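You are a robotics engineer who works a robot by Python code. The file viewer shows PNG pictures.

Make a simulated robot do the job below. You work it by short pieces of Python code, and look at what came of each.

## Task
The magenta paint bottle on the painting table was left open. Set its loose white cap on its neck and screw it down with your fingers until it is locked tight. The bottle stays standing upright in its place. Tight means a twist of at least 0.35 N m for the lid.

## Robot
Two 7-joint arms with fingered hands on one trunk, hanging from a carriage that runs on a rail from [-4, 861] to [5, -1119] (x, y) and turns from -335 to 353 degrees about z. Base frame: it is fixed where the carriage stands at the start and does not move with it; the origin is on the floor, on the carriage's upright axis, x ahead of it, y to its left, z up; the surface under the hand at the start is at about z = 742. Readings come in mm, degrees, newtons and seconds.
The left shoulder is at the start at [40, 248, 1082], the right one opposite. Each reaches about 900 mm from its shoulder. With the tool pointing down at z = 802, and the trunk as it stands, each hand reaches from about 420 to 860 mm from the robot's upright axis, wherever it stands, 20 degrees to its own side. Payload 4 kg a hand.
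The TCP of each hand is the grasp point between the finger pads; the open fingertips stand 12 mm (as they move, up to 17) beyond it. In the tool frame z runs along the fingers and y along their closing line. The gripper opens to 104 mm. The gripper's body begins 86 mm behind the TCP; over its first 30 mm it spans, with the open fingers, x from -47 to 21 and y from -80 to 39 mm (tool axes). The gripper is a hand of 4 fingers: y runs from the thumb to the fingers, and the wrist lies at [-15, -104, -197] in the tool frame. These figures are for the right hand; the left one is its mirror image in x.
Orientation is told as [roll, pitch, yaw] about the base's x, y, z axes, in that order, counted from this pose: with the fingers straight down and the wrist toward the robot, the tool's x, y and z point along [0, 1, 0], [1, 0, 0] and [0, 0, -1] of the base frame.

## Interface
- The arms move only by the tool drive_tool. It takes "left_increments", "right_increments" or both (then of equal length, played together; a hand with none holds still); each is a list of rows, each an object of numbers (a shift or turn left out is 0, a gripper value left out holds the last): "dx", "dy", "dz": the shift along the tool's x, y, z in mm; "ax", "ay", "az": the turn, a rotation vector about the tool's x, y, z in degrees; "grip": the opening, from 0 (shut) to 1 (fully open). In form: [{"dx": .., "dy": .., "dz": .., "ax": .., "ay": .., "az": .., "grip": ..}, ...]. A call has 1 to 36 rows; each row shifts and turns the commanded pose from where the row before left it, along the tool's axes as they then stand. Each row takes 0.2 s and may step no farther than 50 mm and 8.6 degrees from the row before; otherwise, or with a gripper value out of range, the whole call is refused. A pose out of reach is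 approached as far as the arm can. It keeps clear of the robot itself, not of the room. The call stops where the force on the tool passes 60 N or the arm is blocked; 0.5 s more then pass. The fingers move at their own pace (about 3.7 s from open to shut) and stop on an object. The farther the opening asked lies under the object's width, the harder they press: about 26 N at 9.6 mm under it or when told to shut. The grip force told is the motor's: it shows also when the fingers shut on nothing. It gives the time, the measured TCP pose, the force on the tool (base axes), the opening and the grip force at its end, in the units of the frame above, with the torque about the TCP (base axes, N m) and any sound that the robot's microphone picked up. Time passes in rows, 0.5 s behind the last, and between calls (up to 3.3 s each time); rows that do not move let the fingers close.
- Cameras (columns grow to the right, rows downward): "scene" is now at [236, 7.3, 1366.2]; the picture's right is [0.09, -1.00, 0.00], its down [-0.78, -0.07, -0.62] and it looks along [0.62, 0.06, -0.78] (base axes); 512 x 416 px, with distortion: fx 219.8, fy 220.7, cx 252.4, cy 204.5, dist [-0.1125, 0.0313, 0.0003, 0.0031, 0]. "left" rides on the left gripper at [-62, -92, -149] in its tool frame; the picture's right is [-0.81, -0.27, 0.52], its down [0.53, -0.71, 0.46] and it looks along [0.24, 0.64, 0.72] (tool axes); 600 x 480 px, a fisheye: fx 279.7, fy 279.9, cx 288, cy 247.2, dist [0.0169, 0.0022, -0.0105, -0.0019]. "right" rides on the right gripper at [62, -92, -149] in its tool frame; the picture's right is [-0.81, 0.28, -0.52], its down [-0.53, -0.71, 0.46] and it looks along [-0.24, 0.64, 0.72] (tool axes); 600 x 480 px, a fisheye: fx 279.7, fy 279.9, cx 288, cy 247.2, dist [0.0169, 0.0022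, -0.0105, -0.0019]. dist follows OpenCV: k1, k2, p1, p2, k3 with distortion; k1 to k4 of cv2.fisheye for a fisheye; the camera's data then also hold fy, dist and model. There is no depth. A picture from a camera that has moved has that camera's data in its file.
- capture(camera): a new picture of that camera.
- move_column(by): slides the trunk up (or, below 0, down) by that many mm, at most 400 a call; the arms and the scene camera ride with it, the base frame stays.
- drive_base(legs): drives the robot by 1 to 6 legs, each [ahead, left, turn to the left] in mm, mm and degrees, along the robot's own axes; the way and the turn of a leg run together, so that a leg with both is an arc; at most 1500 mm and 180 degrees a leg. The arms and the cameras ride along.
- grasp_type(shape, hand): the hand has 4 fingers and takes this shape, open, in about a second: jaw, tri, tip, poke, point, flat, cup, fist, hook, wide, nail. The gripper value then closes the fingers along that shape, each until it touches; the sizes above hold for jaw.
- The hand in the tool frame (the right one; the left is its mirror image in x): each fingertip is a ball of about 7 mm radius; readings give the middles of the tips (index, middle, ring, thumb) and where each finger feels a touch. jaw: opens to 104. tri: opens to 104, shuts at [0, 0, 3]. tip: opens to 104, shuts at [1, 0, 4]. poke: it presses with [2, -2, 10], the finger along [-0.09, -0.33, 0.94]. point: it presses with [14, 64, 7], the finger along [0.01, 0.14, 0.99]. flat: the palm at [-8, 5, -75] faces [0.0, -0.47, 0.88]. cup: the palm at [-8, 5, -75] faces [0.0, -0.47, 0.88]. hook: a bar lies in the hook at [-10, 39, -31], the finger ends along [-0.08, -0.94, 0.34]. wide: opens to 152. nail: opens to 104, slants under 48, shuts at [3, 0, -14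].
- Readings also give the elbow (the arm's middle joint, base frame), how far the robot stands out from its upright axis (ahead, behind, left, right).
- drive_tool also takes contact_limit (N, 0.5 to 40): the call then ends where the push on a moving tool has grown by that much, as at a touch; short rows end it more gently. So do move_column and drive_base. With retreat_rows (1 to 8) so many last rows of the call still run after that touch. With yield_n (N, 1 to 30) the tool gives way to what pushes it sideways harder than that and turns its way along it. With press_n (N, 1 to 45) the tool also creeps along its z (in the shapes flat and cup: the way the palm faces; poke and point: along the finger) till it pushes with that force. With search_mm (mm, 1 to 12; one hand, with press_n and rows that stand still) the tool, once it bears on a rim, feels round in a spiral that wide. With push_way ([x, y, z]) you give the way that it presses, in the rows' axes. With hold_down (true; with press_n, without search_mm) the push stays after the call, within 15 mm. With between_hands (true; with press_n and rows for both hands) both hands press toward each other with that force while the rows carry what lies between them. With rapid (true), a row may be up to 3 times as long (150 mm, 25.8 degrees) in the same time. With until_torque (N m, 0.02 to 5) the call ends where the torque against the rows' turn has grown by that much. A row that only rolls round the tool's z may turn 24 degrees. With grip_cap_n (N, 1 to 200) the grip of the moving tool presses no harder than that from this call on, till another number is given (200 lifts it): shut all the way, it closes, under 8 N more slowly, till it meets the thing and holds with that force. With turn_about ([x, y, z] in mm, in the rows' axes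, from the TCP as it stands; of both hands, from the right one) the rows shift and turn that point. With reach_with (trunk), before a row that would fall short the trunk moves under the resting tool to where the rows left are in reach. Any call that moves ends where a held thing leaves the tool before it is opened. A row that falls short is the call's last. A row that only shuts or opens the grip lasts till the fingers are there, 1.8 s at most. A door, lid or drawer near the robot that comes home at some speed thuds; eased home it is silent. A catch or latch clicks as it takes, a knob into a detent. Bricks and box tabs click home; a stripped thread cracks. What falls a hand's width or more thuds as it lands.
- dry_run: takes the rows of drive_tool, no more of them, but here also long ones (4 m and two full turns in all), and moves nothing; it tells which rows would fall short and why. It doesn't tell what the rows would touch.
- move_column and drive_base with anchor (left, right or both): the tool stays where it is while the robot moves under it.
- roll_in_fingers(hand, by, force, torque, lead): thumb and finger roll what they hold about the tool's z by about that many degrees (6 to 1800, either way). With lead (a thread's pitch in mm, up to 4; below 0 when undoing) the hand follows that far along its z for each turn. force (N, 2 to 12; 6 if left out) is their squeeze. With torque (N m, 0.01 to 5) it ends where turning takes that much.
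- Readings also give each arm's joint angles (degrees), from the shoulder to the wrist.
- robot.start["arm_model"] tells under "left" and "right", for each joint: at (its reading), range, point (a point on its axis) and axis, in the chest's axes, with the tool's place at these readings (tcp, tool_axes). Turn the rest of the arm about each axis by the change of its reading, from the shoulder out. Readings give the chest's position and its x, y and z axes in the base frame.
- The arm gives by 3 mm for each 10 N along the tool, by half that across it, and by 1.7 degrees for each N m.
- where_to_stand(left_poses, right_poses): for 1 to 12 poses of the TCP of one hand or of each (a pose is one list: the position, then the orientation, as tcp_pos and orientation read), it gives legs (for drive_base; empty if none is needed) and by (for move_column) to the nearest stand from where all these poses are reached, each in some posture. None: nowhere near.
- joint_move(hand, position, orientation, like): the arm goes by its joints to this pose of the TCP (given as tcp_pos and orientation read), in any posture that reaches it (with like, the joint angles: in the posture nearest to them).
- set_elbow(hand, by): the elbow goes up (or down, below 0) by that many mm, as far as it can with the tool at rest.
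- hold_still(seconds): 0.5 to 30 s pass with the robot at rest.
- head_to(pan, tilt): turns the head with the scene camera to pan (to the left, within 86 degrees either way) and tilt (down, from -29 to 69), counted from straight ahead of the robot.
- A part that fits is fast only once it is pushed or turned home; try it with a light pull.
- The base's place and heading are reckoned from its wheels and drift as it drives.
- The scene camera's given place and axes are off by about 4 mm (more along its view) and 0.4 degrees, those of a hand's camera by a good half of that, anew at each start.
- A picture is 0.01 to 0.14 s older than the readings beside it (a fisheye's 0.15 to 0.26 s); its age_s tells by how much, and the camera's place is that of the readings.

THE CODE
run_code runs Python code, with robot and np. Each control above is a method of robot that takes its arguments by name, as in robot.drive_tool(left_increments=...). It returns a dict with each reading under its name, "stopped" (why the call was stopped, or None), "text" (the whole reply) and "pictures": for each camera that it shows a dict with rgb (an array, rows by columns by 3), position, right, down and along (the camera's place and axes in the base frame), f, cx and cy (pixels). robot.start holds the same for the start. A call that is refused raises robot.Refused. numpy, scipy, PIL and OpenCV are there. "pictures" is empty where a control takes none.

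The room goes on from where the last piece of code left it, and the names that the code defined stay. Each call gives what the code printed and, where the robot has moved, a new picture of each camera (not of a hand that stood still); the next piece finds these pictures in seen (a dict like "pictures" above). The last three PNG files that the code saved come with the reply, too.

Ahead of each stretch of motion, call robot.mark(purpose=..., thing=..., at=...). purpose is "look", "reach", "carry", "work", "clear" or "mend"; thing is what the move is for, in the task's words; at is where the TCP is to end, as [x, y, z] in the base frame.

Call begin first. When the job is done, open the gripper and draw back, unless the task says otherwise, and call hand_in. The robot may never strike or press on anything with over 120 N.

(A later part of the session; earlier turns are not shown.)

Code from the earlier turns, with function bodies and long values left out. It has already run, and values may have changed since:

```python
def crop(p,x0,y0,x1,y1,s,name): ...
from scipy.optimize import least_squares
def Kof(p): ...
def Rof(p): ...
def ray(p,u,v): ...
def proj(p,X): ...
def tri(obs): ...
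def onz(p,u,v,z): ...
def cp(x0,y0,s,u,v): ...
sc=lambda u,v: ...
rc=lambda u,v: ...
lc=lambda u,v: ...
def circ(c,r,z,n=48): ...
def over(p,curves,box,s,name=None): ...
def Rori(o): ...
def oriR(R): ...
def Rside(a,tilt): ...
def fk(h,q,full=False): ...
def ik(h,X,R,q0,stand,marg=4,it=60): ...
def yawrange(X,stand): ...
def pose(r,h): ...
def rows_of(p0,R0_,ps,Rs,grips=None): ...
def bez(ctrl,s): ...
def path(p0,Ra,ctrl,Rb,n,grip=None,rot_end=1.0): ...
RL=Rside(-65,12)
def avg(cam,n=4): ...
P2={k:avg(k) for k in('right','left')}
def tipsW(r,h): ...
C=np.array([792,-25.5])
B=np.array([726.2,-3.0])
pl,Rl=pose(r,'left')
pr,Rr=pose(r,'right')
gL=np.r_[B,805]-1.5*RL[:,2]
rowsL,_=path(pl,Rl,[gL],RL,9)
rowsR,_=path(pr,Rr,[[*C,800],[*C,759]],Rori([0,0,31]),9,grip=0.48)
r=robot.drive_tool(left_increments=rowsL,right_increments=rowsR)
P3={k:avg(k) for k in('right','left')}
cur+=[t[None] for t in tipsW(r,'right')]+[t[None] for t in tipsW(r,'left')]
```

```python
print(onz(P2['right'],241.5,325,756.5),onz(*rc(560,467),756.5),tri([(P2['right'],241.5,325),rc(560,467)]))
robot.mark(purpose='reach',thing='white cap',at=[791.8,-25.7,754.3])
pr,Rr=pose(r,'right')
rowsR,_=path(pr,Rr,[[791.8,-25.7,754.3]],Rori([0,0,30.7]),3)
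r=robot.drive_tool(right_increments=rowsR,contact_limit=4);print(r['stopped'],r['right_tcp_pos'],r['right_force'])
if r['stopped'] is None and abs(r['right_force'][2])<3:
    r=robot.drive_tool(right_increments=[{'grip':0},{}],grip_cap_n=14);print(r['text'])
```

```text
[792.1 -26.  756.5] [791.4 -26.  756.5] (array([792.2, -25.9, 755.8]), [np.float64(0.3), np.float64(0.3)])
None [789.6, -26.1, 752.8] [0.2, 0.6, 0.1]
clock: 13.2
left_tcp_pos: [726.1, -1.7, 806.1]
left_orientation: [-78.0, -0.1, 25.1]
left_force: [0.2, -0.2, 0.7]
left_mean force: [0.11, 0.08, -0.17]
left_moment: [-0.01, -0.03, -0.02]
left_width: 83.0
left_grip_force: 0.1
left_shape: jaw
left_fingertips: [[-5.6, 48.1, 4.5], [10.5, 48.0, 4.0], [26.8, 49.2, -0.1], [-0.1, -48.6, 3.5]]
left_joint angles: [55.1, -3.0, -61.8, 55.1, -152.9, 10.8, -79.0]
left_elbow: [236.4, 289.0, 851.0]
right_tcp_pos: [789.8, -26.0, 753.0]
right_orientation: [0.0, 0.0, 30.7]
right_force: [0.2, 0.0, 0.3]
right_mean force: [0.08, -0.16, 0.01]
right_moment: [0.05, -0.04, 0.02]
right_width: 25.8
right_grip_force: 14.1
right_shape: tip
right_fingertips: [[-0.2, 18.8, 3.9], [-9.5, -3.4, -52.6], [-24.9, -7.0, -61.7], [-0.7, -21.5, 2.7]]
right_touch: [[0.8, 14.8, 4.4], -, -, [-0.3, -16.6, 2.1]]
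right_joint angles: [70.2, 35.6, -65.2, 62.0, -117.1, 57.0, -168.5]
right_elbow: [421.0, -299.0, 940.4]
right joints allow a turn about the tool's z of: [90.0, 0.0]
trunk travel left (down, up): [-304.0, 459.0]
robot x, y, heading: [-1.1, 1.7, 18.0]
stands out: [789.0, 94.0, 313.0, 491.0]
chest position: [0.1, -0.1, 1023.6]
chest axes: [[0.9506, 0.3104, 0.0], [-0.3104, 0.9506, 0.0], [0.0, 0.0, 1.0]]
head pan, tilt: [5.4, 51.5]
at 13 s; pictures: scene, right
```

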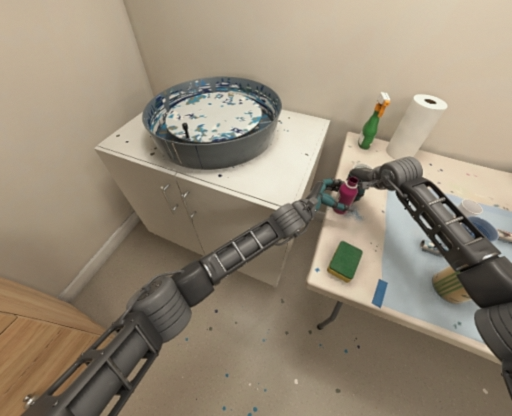

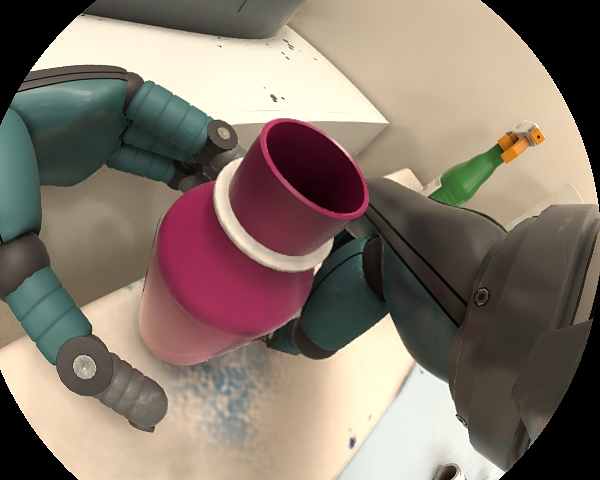

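```python
pr,Rr=pose(r,'right')
rowsR,ps=path(pr,Rr,[[792,-28,860],[800,-32,940],[760,-15,935],[726.5,-3,925],[726.5,-3,897]],Rori([0,0,31]),16)
ps=np.array(ps);print(np.c_[ps,np.hypot(*(ps[:,:2]-B).T)])
assert all((np.hypot(*(ps[:,:2]-B).T)>60)|(ps[:,2]>893))
robot.mark(purpose='carry',thing='white cap',at=[726.5,-3,875])
rowsL=[{'grip':float(g)} for g in np.r_[np.linspace(0.74,0.3,11),[0.3]*5]]
r=robot.drive_tool(left_increments=rowsL,right_increments=rowsR);print(r['text'])
P4={k:avg(k) for k in('right','left')};r4=r
pr,Rr=pose(r,'right');cc=pr+Rr@[0,-1,0]
cur=[circ(B,13.2,874.5),circ(B,16,856),circ(B,25,835),circ(B,25,743),circ(cc,16,pr[2]+3),circ(cc,16,pr[2]-11)]
over(P4['right'],cur,(200,215,360,375),7,'a.png');over(P4['left'],cur,(280,170,440,330),7,'b.png')
```

```text
[[790.3 -26.4 772.3  68.2]
 [790.8 -26.9 795.7  68.9]
 [791.2 -27.3 821.2  69.4]
 [790.8 -27.3 846.8  69. ]
 [789.  -26.8 870.4  67.2]
 [785.4 -25.5 890.4  63.3]
 [779.7 -23.4 905.9  57.2]
 [772.1 -20.4 916.4  49.1]
 [763.3 -17.  922.1  39.7]
 [754.1 -13.4 923.8  29.8]
 [745.3 -10.1 922.2  20.4]
 [737.9  -7.2 918.4  12.4]
 [732.3  -5.1 913.3   6.4]
 [728.7  -3.8 907.5   2.6]
 [726.9  -3.2 901.9   0.8]
 [726.5  -3.  897.    0.3]]
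clock: 16.9
left_tcp_pos: [726.2, -1.7, 806.2]
left_orientation: [-78.0, -0.1, 25.1]
left_force: [0.1, 0.2, 0.4]
left_moment: [-0.01, -0.01, 0.02]
left_width: 41.6
left_grip_force: 26.9
left_shape: jaw
left_fingertips: [[-6.2, 30.0, 4.1], [11.7, 30.3, 3.4], [28.9, 29.6, 0.1], [0.1, -27.9, 3.6]]
left_touch: [[-5.7, 25.7, 4.2], [10.9, 25.8, 4.3], [28.7, 25.0, 0.7], [-0.5, -22.8, 1.3]]
left_joint angles: [55.1, -3.0, -61.8, 55.0, -152.9, 10.7, -79.0]
left_elbow: [236.0, 291.3, 849.0]
right_tcp_pos: [728.5, -4.2, 898.7]
right_orientation: [-0.1, -0.2, 31.3]
right_force: [-0.7, -0.2, 0.4]
right_moment: [-0.03, -0.02, -0.03]
right_width: 25.9
right_grip_force: 14.1
right_shape: tip
right_fingertips: [[-0.2, 18.8, 3.9], [-9.5, -2.8, -59.1], [-24.3, -5.5, -65.5], [-0.7, -21.5, 2.7]]
right_touch: [[-0.5, 14.8, 4.1], -, -, [0.3, -16.4, 1.7]]
right_joint angles: [79.3, 40.6, -62.2, 80.3, -116.1, 74.3, -157.9]
right_elbow: [422.4, -321.4, 989.4]
left joints allow a turn about the tool's z of: [40.0, -80.0]
right joints allow a turn about the tool's z of: [110.0, -10.0]
trunk travel left (down, up): [-304.0, 459.0]
robot x, y, heading: [-1.1, 1.7, 18.0]
stands out: [750.0, 94.0, 313.0, 519.0]
chest position: [-0.1, 0.6, 1024.4]
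chest axes: [[0.9506, 0.3104, 0.0], [-0.3104, 0.9506, 0.0], [0.0, 0.0, 1.0]]
head pan, tilt: [5.4, 51.5]
at 17 s; pictures: scene, right, left, a.png, b.png
```

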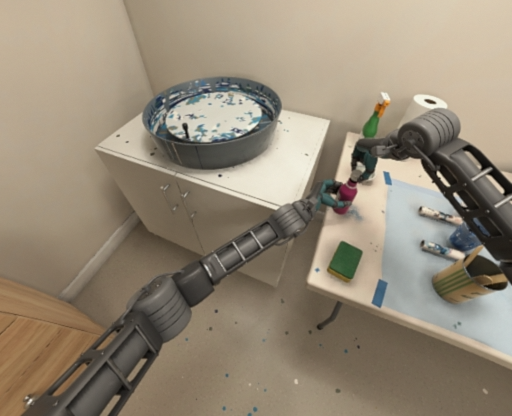

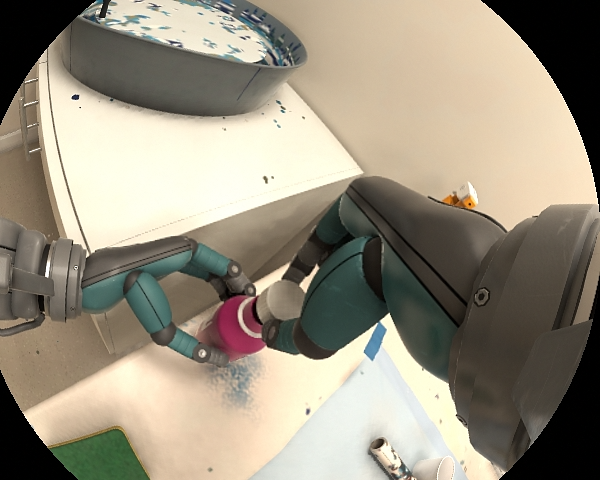

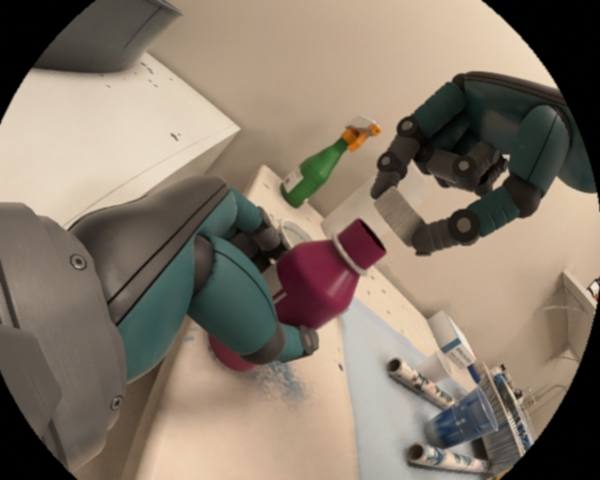

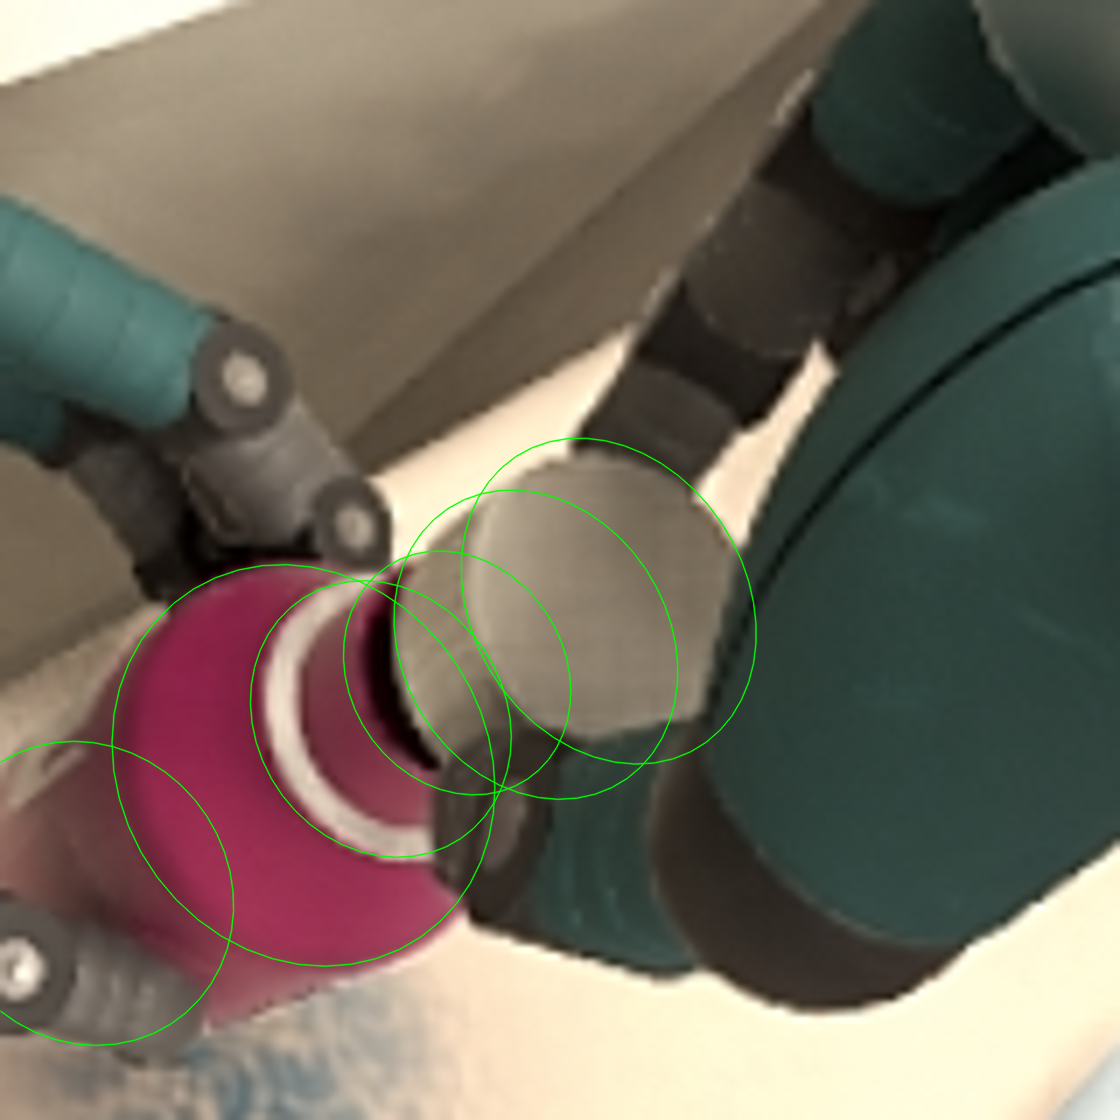

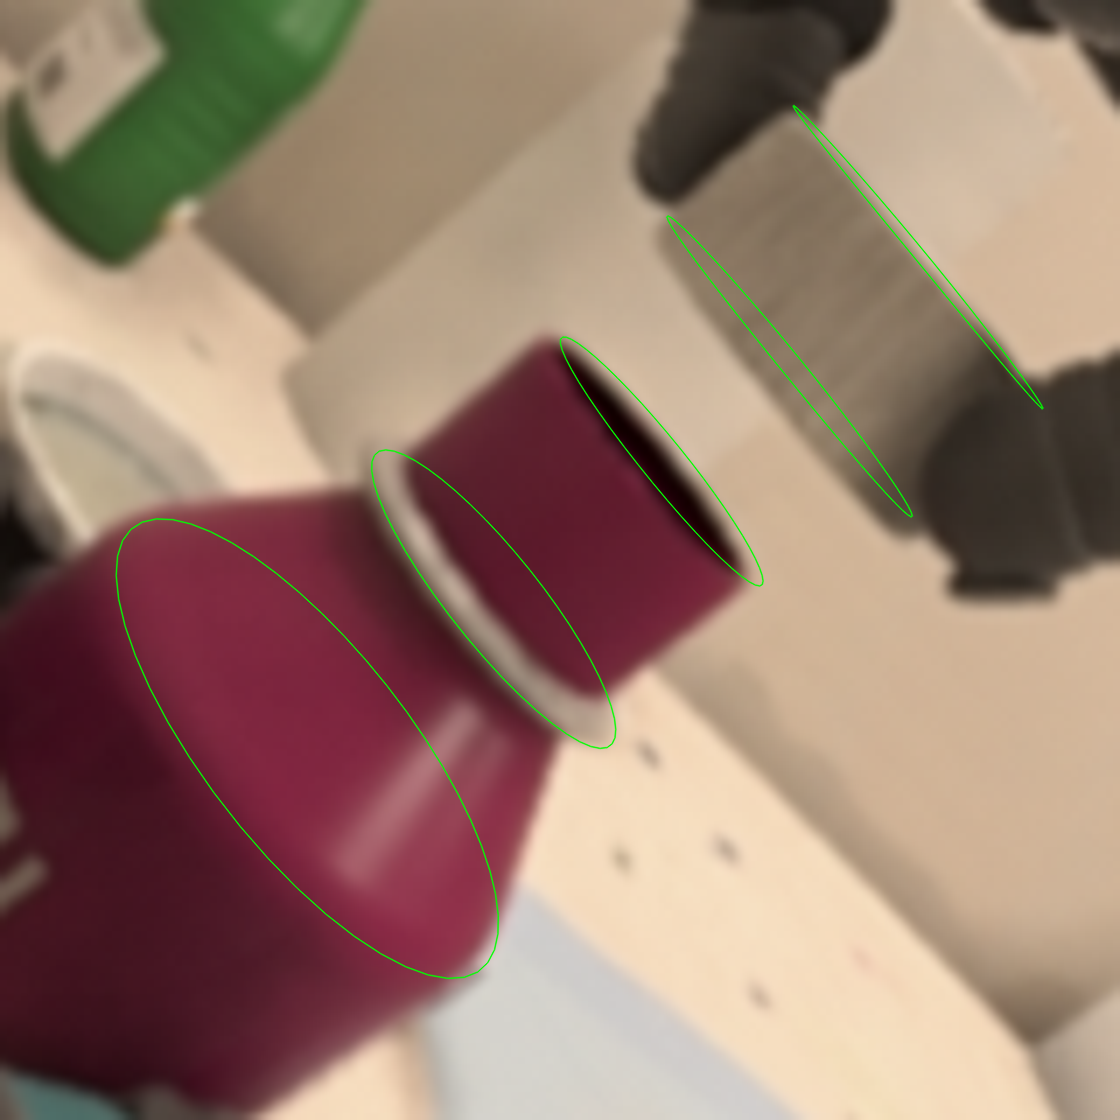

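```python
def dist_to(p,curve,uv):
    q=proj(p,curve);return np.array([np.min(np.hypot(*(q-w).T)) for w in uv])
def pts(box0,s,L): return np.array([cp(*box0,s,*w) for w in L])
def sd(p,c,rad,z,uv):
    return np.array([np.hypot(*(( lambda o,d:(o+d*(z-o[2])/d[2]))(*ray(p,*w))[:2]-c))-rad for w in uv])
def side(p,c,rad,uv):
    out=[]
    for w in uv:
        o,d=ray(p,*w);n=np.array([-d[1],d[0]])/np.hypot(*d[:2]);out.append(abs(n@(c-o[:2]))-rad)
    return np.array(out)
def zat(p,c,w):
    o,d=ray(p,*w);t=(c-o[:2])@d[:2]/(d[:2]@d[:2]);return o[2]+t*d[2]
Lp,Rp=P4['left'],P4['right'];Lb=(280,170);Rb=(200,215)
for n,L in dict(rim=[(548,335),(752,590)],ring=[(378,450),(610,742)],cb=[(660,222),(910,540)],ct=[(790,112),(1020,385)]).items():
    w=pts(Lb,7,L);print(n,[round(zat(Lp,B,k),1) for k in w],side(Lp,B,0,w))
ringR=pts(Rb,7,[(263,700),(275,640),(320,590),(275,770),(320,830),(400,862)])
rimR=pts(Rb,7,[(355,650),(370,595),(370,720),(420,775)])
ctR=pts(Rb,7,[(478,560),(500,500),(590,455),(700,500),(735,550),(490,650),(540,720)])
cbR=pts(Rb,7,[(393,630),(410,560),(410,720),(440,760)])
f=lambda x:np.r_[sd(Rp,x[:2],x[2],856,ringR),sd(Rp,x[:2],x[3],874,rimR),side(Lp,x[:2],x[3],pts(Lb,7,[(548,335),(752,590),(470,398),(680,643)])),side(Lp,x[:2],x[2],pts(Lb,7,[(378,450),(610,742)]))]
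s=least_squares(f,[*B,16,13]);print('neck',s.x,s.fun);N=s.x[:2]
f=lambda x:np.r_[sd(Rp,x[:2],x[2],900.5,ctR),sd(Rp,x[:2],x[2],886.5,cbR),side(Lp,x[:2],x[2],pts(Lb,7,[(660,222),(910,540),(790,112)]))]
s=least_squares(f,[*B,16]);print('cap',s.x,s.fun);CC=s.x[:2]
cur=[circ(N,13.2,874),circ(N,16,856),circ(CC,s.x[2],900.5),circ(CC,s.x[2],886.5)]
over(Rp,cur,(225,265,325,345),11,'a.png');over(Lp,cur,(320,175,440,290),9,'b.png');crop(Rp,225,265,325,345,11,'c.png')
```

```text
rim [np.float64(873.8), np.float64(873.6)] [14.  13.1]
ring [np.float64(856.3), np.float64(856.2)] [16.  15.8]
cb [np.float64(887.0), np.float64(886.5)] [15. 18.]
ct [np.float64(901.1), np.float64(901.4)] [14.8 14. ]
neck [727.9  -3.7  16.5  13.6] [-0.2 -0.2 -0.1  0.4  0.6  0.4 -0.2 -0.2  0.  -0.   0.3 -0.2  0.6 -0.4 -0.6 -0.3]
cap [728.4  -6.2  16.3] [-1.  -0.7 -0.6  0.  -0.4 -1.1 -1.4  0.7  0.6  1.3  1.   0.7  0.4  0.5]
at 17 s; pictures: a.png, b.png, c.png
```

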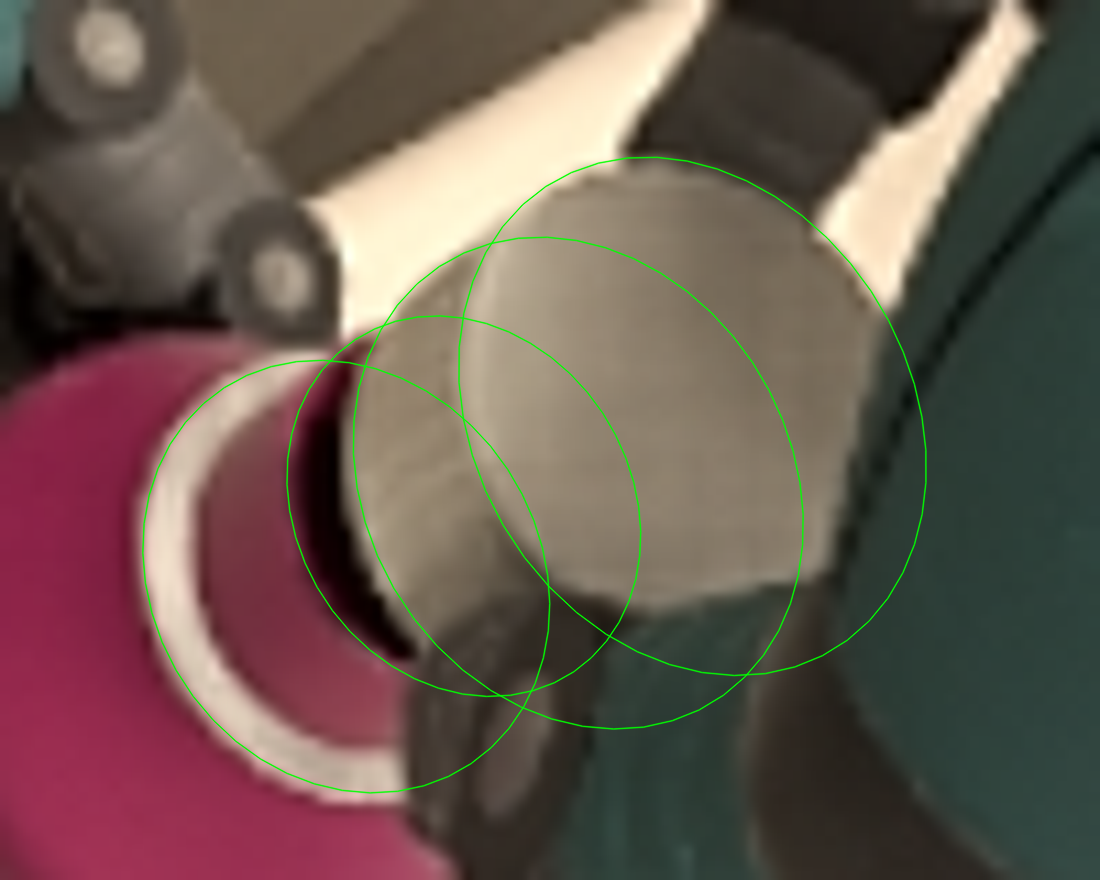

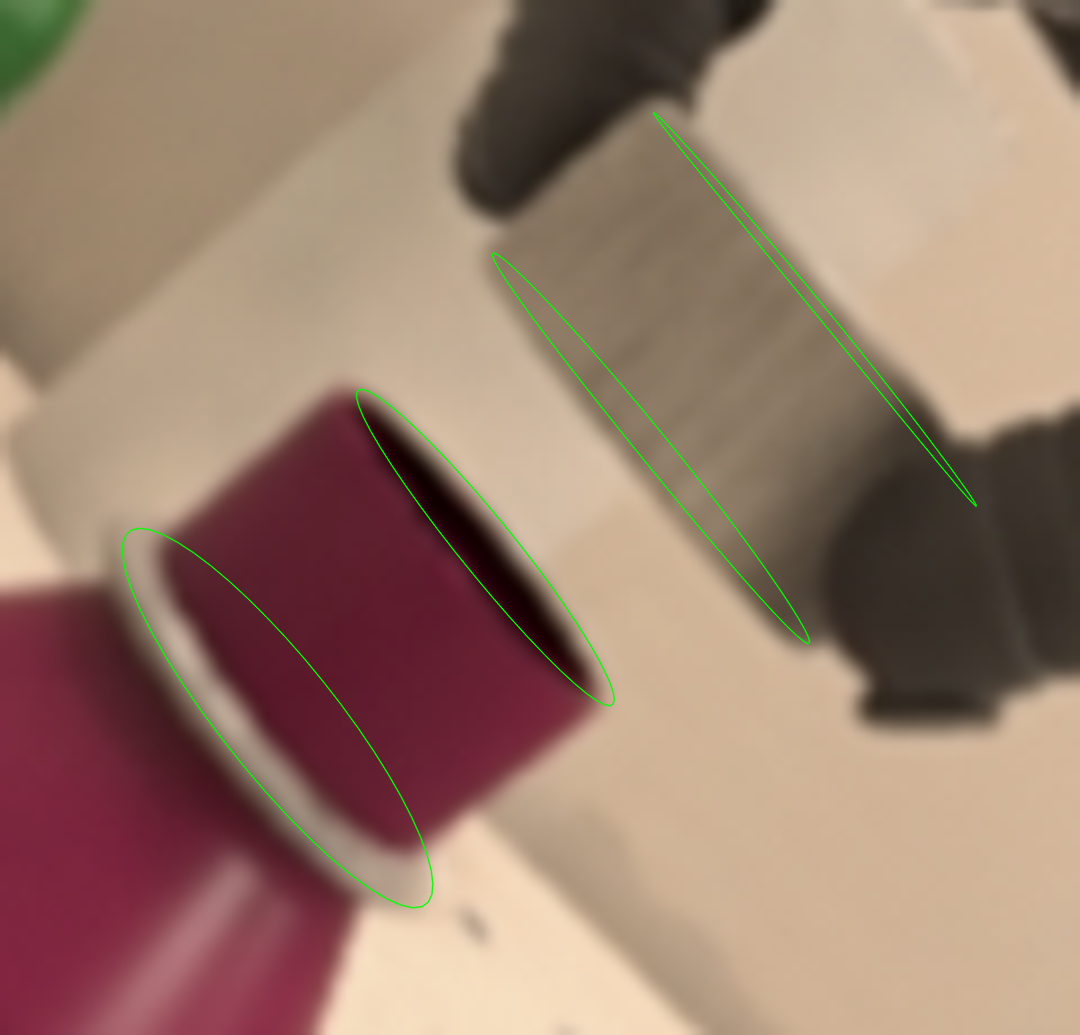

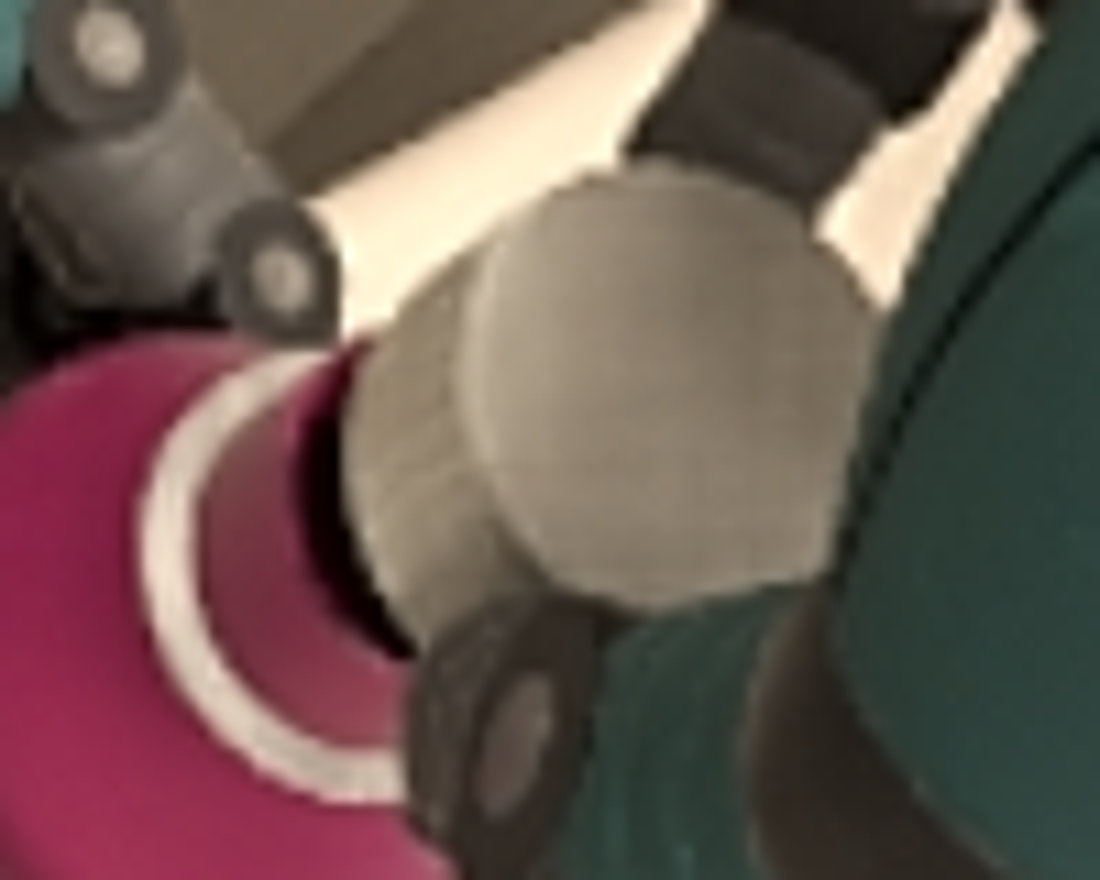

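```python
robot.mark(purpose='carry',thing='white cap',at=[728.2,-1.9,876])
pr,Rr=pose(r,'right');xy=pr[:2]+[-0.3,2.3];Rt=Rori([0,0,31.3])
ps=[np.r_[(pr[:2]+2*xy)/3,895.5],np.r_[xy,892]]+[np.r_[xy,z] for z in np.arange(889.5,870,-2.0)]
r=robot.drive_tool(right_increments=rows_of(pr,Rr,ps,[Rt]*len(ps)),contact_limit=3.5);print(r['text'])
def look(z=None):
    global Q
    Q={k:avg(k) for k in('right','left')}
    cur=[circ(N,16,856)]+([circ(N,16.3,z),circ(N,16.3,z+15)] if z else [])
    crop(Q['right'],215,255,335,365,9,'a.png');over(Q['left'],cur,(305,185,425,300),9,'b.png');crop(Q['left'],305,185,425,300,9,'c.png')
look(r['right_tcp_pos'][2]-12.3)
```

```text
clock: 18.9
left_tcp_pos: [726.4, -1.8, 806.2]
left_orientation: [-78.0, -0.1, 25.1]
left_force: [0.4, -0.4, 0.7]
left_moment: [-0.01, -0.03, 0.02]
left_width: 41.7
left_grip_force: 25.8
left_shape: jaw
left_fingertips: [[-6.2, 30.0, 4.1], [11.7, 30.3, 3.4], [28.9, 29.6, 0.1], [0.1, -27.9, 3.6]]
left_touch: [[-5.8, 26.2, 4.4], [10.7, 26.6, 3.4], [27.5, 25.1, 1.0], [0.4, -23.8, 1.2]]
left_joint angles: [55.1, -3.0, -61.8, 55.0, -152.9, 10.7, -79.0]
left_elbow: [236.0, 291.3, 849.0]
right_tcp_pos: [726.4, -1.5, 885.9]
right_orientation: [0.0, 0.2, 31.2]
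right_force: [0.8, -0.4, 1.0]
right_moment: [0.02, -0.05, -0.01]
right_width: 25.4
right_grip_force: 14.0
right_shape: tip
right_fingertips: [[-0.2, 17.7, 3.2], [-9.5, -2.8, -59.1], [-25.2, -3.6, -65.4], [0.1, -23.2, 2.6]]
right_touch: [[0.6, 13.4, 3.2], -, -, [0.0, -17.3, 2.8]]
right_joint angles: [78.4, 40.4, -62.7, 80.3, -116.4, 73.6, -157.5]
right_elbow: [424.8, -321.4, 986.3]
right joints allow a turn about the tool's z of: [110.0, -10.0]
trunk travel left (down, up): [-305.0, 458.0]
robot x, y, heading: [-1.1, 1.7, 18.0]
stands out: [751.0, 94.0, 313.0, 519.0]
chest position: [0.1, 0.6, 1024.3]
chest axes: [[0.9506, 0.3104, 0.0001], [-0.3104, 0.9506, -0.0001], [-0.0001, 0.0, 1.0]]
head pan, tilt: [5.4, 51.5]
stopped in row 8 (right hand): the force on the tool changed by as much as was asked; the commanded pose now lies on the row's line, as far along as the tool got
at 19 s; pictures: scene, right, a.png, b.png, c.png
```

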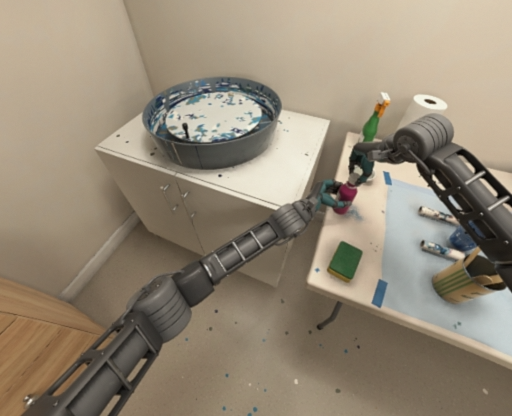

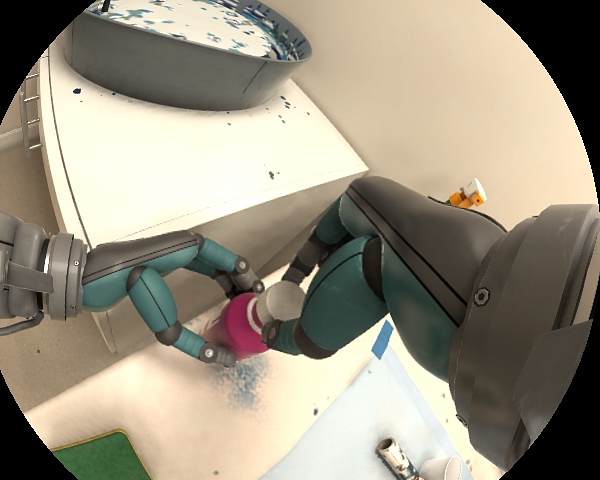

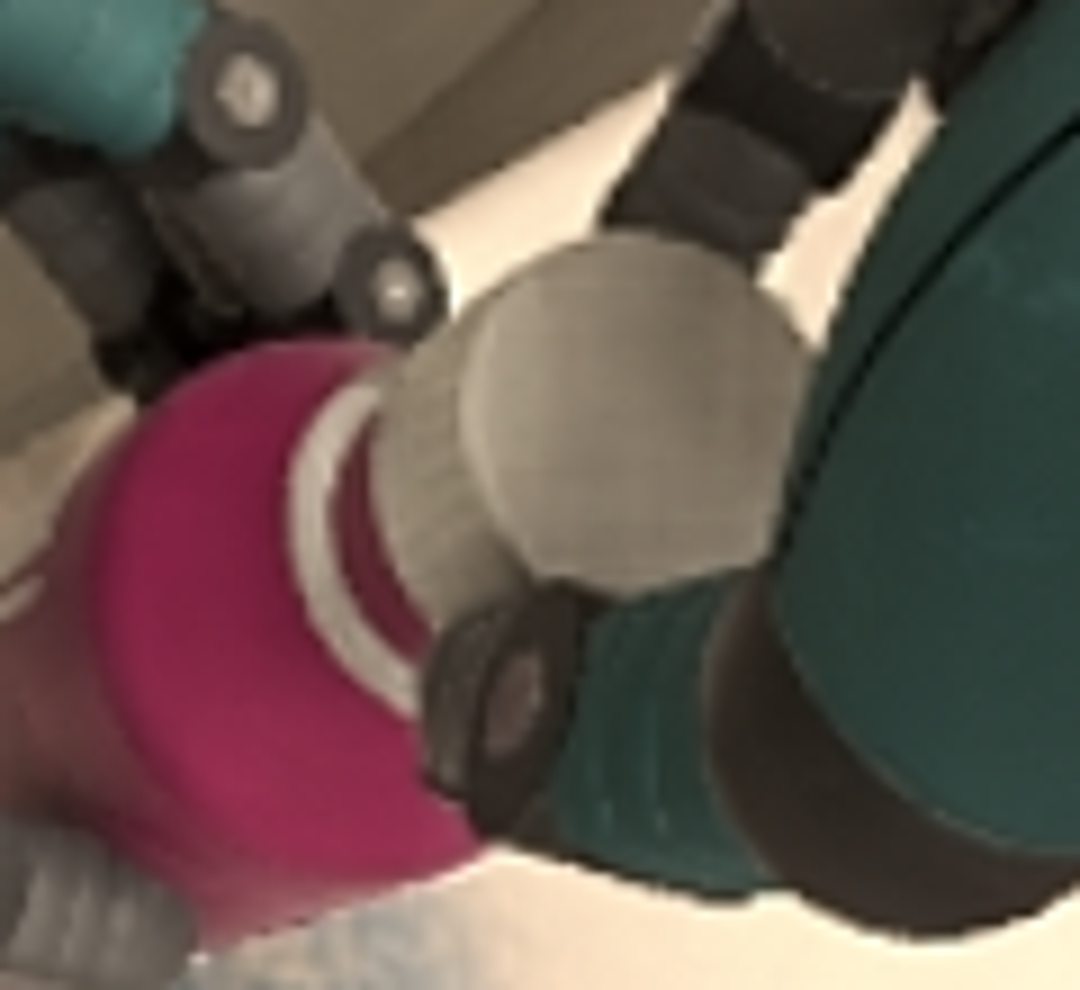

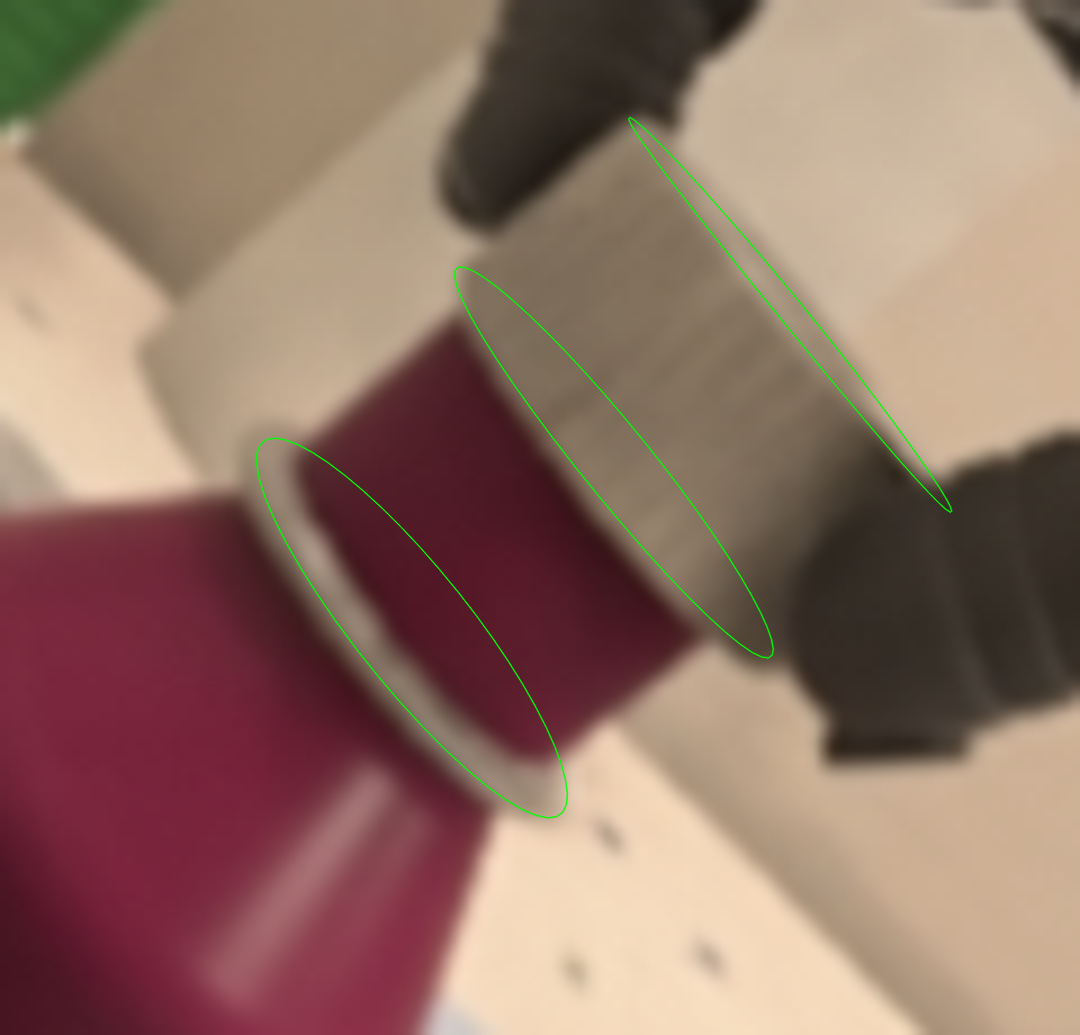

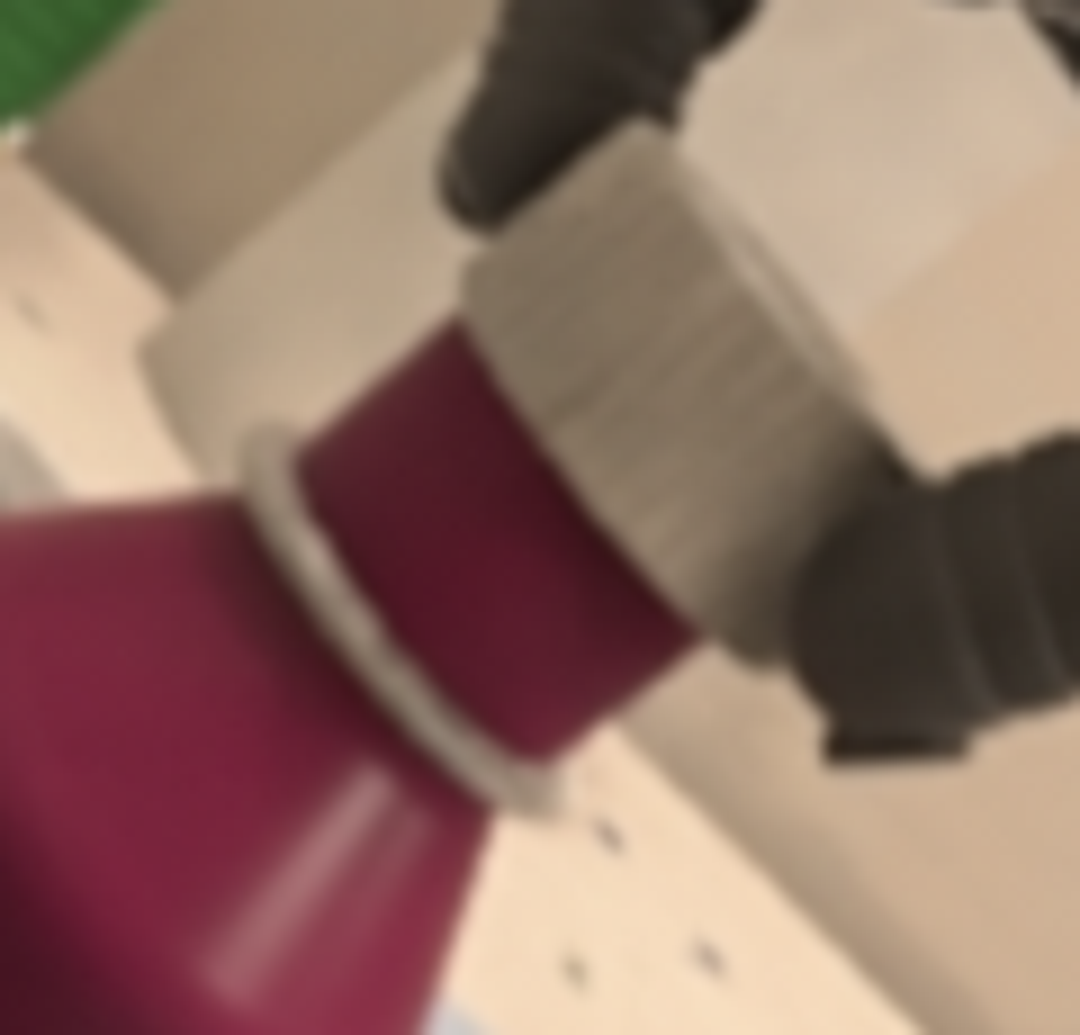

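```python
Lp,Rp=Q['left'],Q['right'];Lb=(305,185);Rb=(215,255)
ringR=pts(Rb,9,[(287,510),(300,430),(360,375),(305,620),(350,685),(410,722)])
ctR=pts(Rb,9,[(462,410),(490,300),(620,232),(750,280),(800,345),(480,510),(520,565)])
cbR=pts(Rb,9,[(368,460),(385,375),(388,570),(420,620)])
for n,L in dict(neck=[(455,315),(703,645),(300,450),(560,755)],ring=[(255,425),(555,812)],cb=[(462,268),(765,670)],ct=[(635,118),(935,485)]).items():
    w=pts(Lb,9,L);print(n,[round(zat(Lp,N,k),1) for k in w],side(Lp,N,0,w))
f=lambda x:np.r_[sd(Rp,x[:2],16.6,856,ringR),side(Lp,x[:2],13.4,pts(Lb,9,[(455,315),(703,645),(300,450),(560,755)]))]
s=least_squares(f,N);print('neck',s.x,s.fun)
f=lambda x:np.r_[sd(Rp,x[:2],15.7,888.3,ctR),sd(Rp,x[:2],16.6,873.5,cbR),2*side(Lp,x[:2],16.6,pts(Lb,9,[(462,268),(765,670)]))]
s=least_squares(f,N);print('cap',s.x,s.fun)
for nm,pp,rad,z in(('ring',ringR,16.6,856),('ct',ctR,15.7,888.3),('cb',cbR,16.6,873.5)):
    s=least_squares(lambda x:sd(Rp,x,rad,z,pp),N);print(nm,s.x,s.fun)
```

```text
neck [np.float64(871.5), np.float64(870.5), np.float64(857.6), np.float64(858.4)] [14.  13.  13.9 12.9]
ring [np.float64(856.4), np.float64(855.8)] [17.1 15.7]
cb [np.float64(873.9), np.float64(872.8)] [16.  16.8]
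ct [np.float64(888.9), np.float64(888.8)] [16.  14.3]
neck [726.4  -1.7] [-0.3  0.8  0.7 -0.2 -0.2 -0.7 -0.6  0.4 -0.7  0.3]
cap [725.3  -2.1] [ 0.5  1.   1.2  1.4  0.6  0.6 -0.1 -0.   0.6 -0.1 -0.4 -2.  -0. ]
ring [726.7  -1. ] [-0.5  0.4 -0.   0.   0.2 -0.1]
ct [725.6  -0.8] [-0.  -0.2 -0.1  0.6  0.3  0.6  0.4]
cb [725.7  -1.3] [-0.2  0.1  0.1  0. ]
at 19 s; pictures: none, as the robot has not moved
```

```python
pr,Rr=pose(r,'right');xy=pr[:2]+[1.2,0.5]
robot.mark(purpose='carry',thing='white cap',at=[*xy,876])
ps=[np.r_[xy,pr[2]+0.3]]+[np.r_[xy,z] for z in np.arange(pr[2]-1,870,-1.5)]
r=robot.drive_tool(right_increments=rows_of(pr,Rr,ps,[Rr]*len(ps)),contact_limit=4)
def show(r,hs=('right',)):
    print('\n'.join(l for l in r['text'].split('\n') if not any(l.startswith(k) for k in('trunk','robot x','stands','chest','head','left_joint','left_elbow','left_shape','right_shape','left_fingertips'))))
show(r);look(r['right_tcp_pos'][2]-12.3)
```

```text
clock: 20.5
left_tcp_pos: [726.2, -1.7, 806.3]
left_orientation: [-78.0, -0.1, 25.1]
left_force: [0.6, -0.7, 0.2]
left_moment: [-0.01, -0.04, 0.02]
left_width: 41.3
left_grip_force: 26.1
left_touch: [[-6.3, 26.0, 3.8], [11.1, 25.8, 3.7], [28.3, 25.0, -0.7], [0.0, -23.4, 1.5]]
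right_tcp_pos: [727.5, -1.9, 885.1]
right_orientation: [0.0, 0.4, 31.1]
right_force: [-0.9, 0.0, -0.4]
right_moment: [0.01, -0.01, 0.02]
right_width: 23.5
right_grip_force: 13.5
right_fingertips: [[0.5, 19.1, 4.4], [-9.5, -2.8, -59.1], [-25.2, -3.6, -65.4], [0.5, -22.7, 3.1]]
right_touch: [[0.5, 14.8, 3.9], -, -, [0.0, -16.8, 3.5]]
right_joint angles: [78.4, 40.5, -62.8, 80.1, -116.3, 73.5, -157.6]
right_elbow: [421.6, -322.6, 986.0]
right joints allow a turn about the tool's z of: [110.0, -10.0]
stopped in row 5 (right hand): the force on the tool changed by as much as was asked; the commanded pose now lies on the row's line, as far along as the tool got
at 20 s; pictures: scene, a.png, b.png, c.png
```

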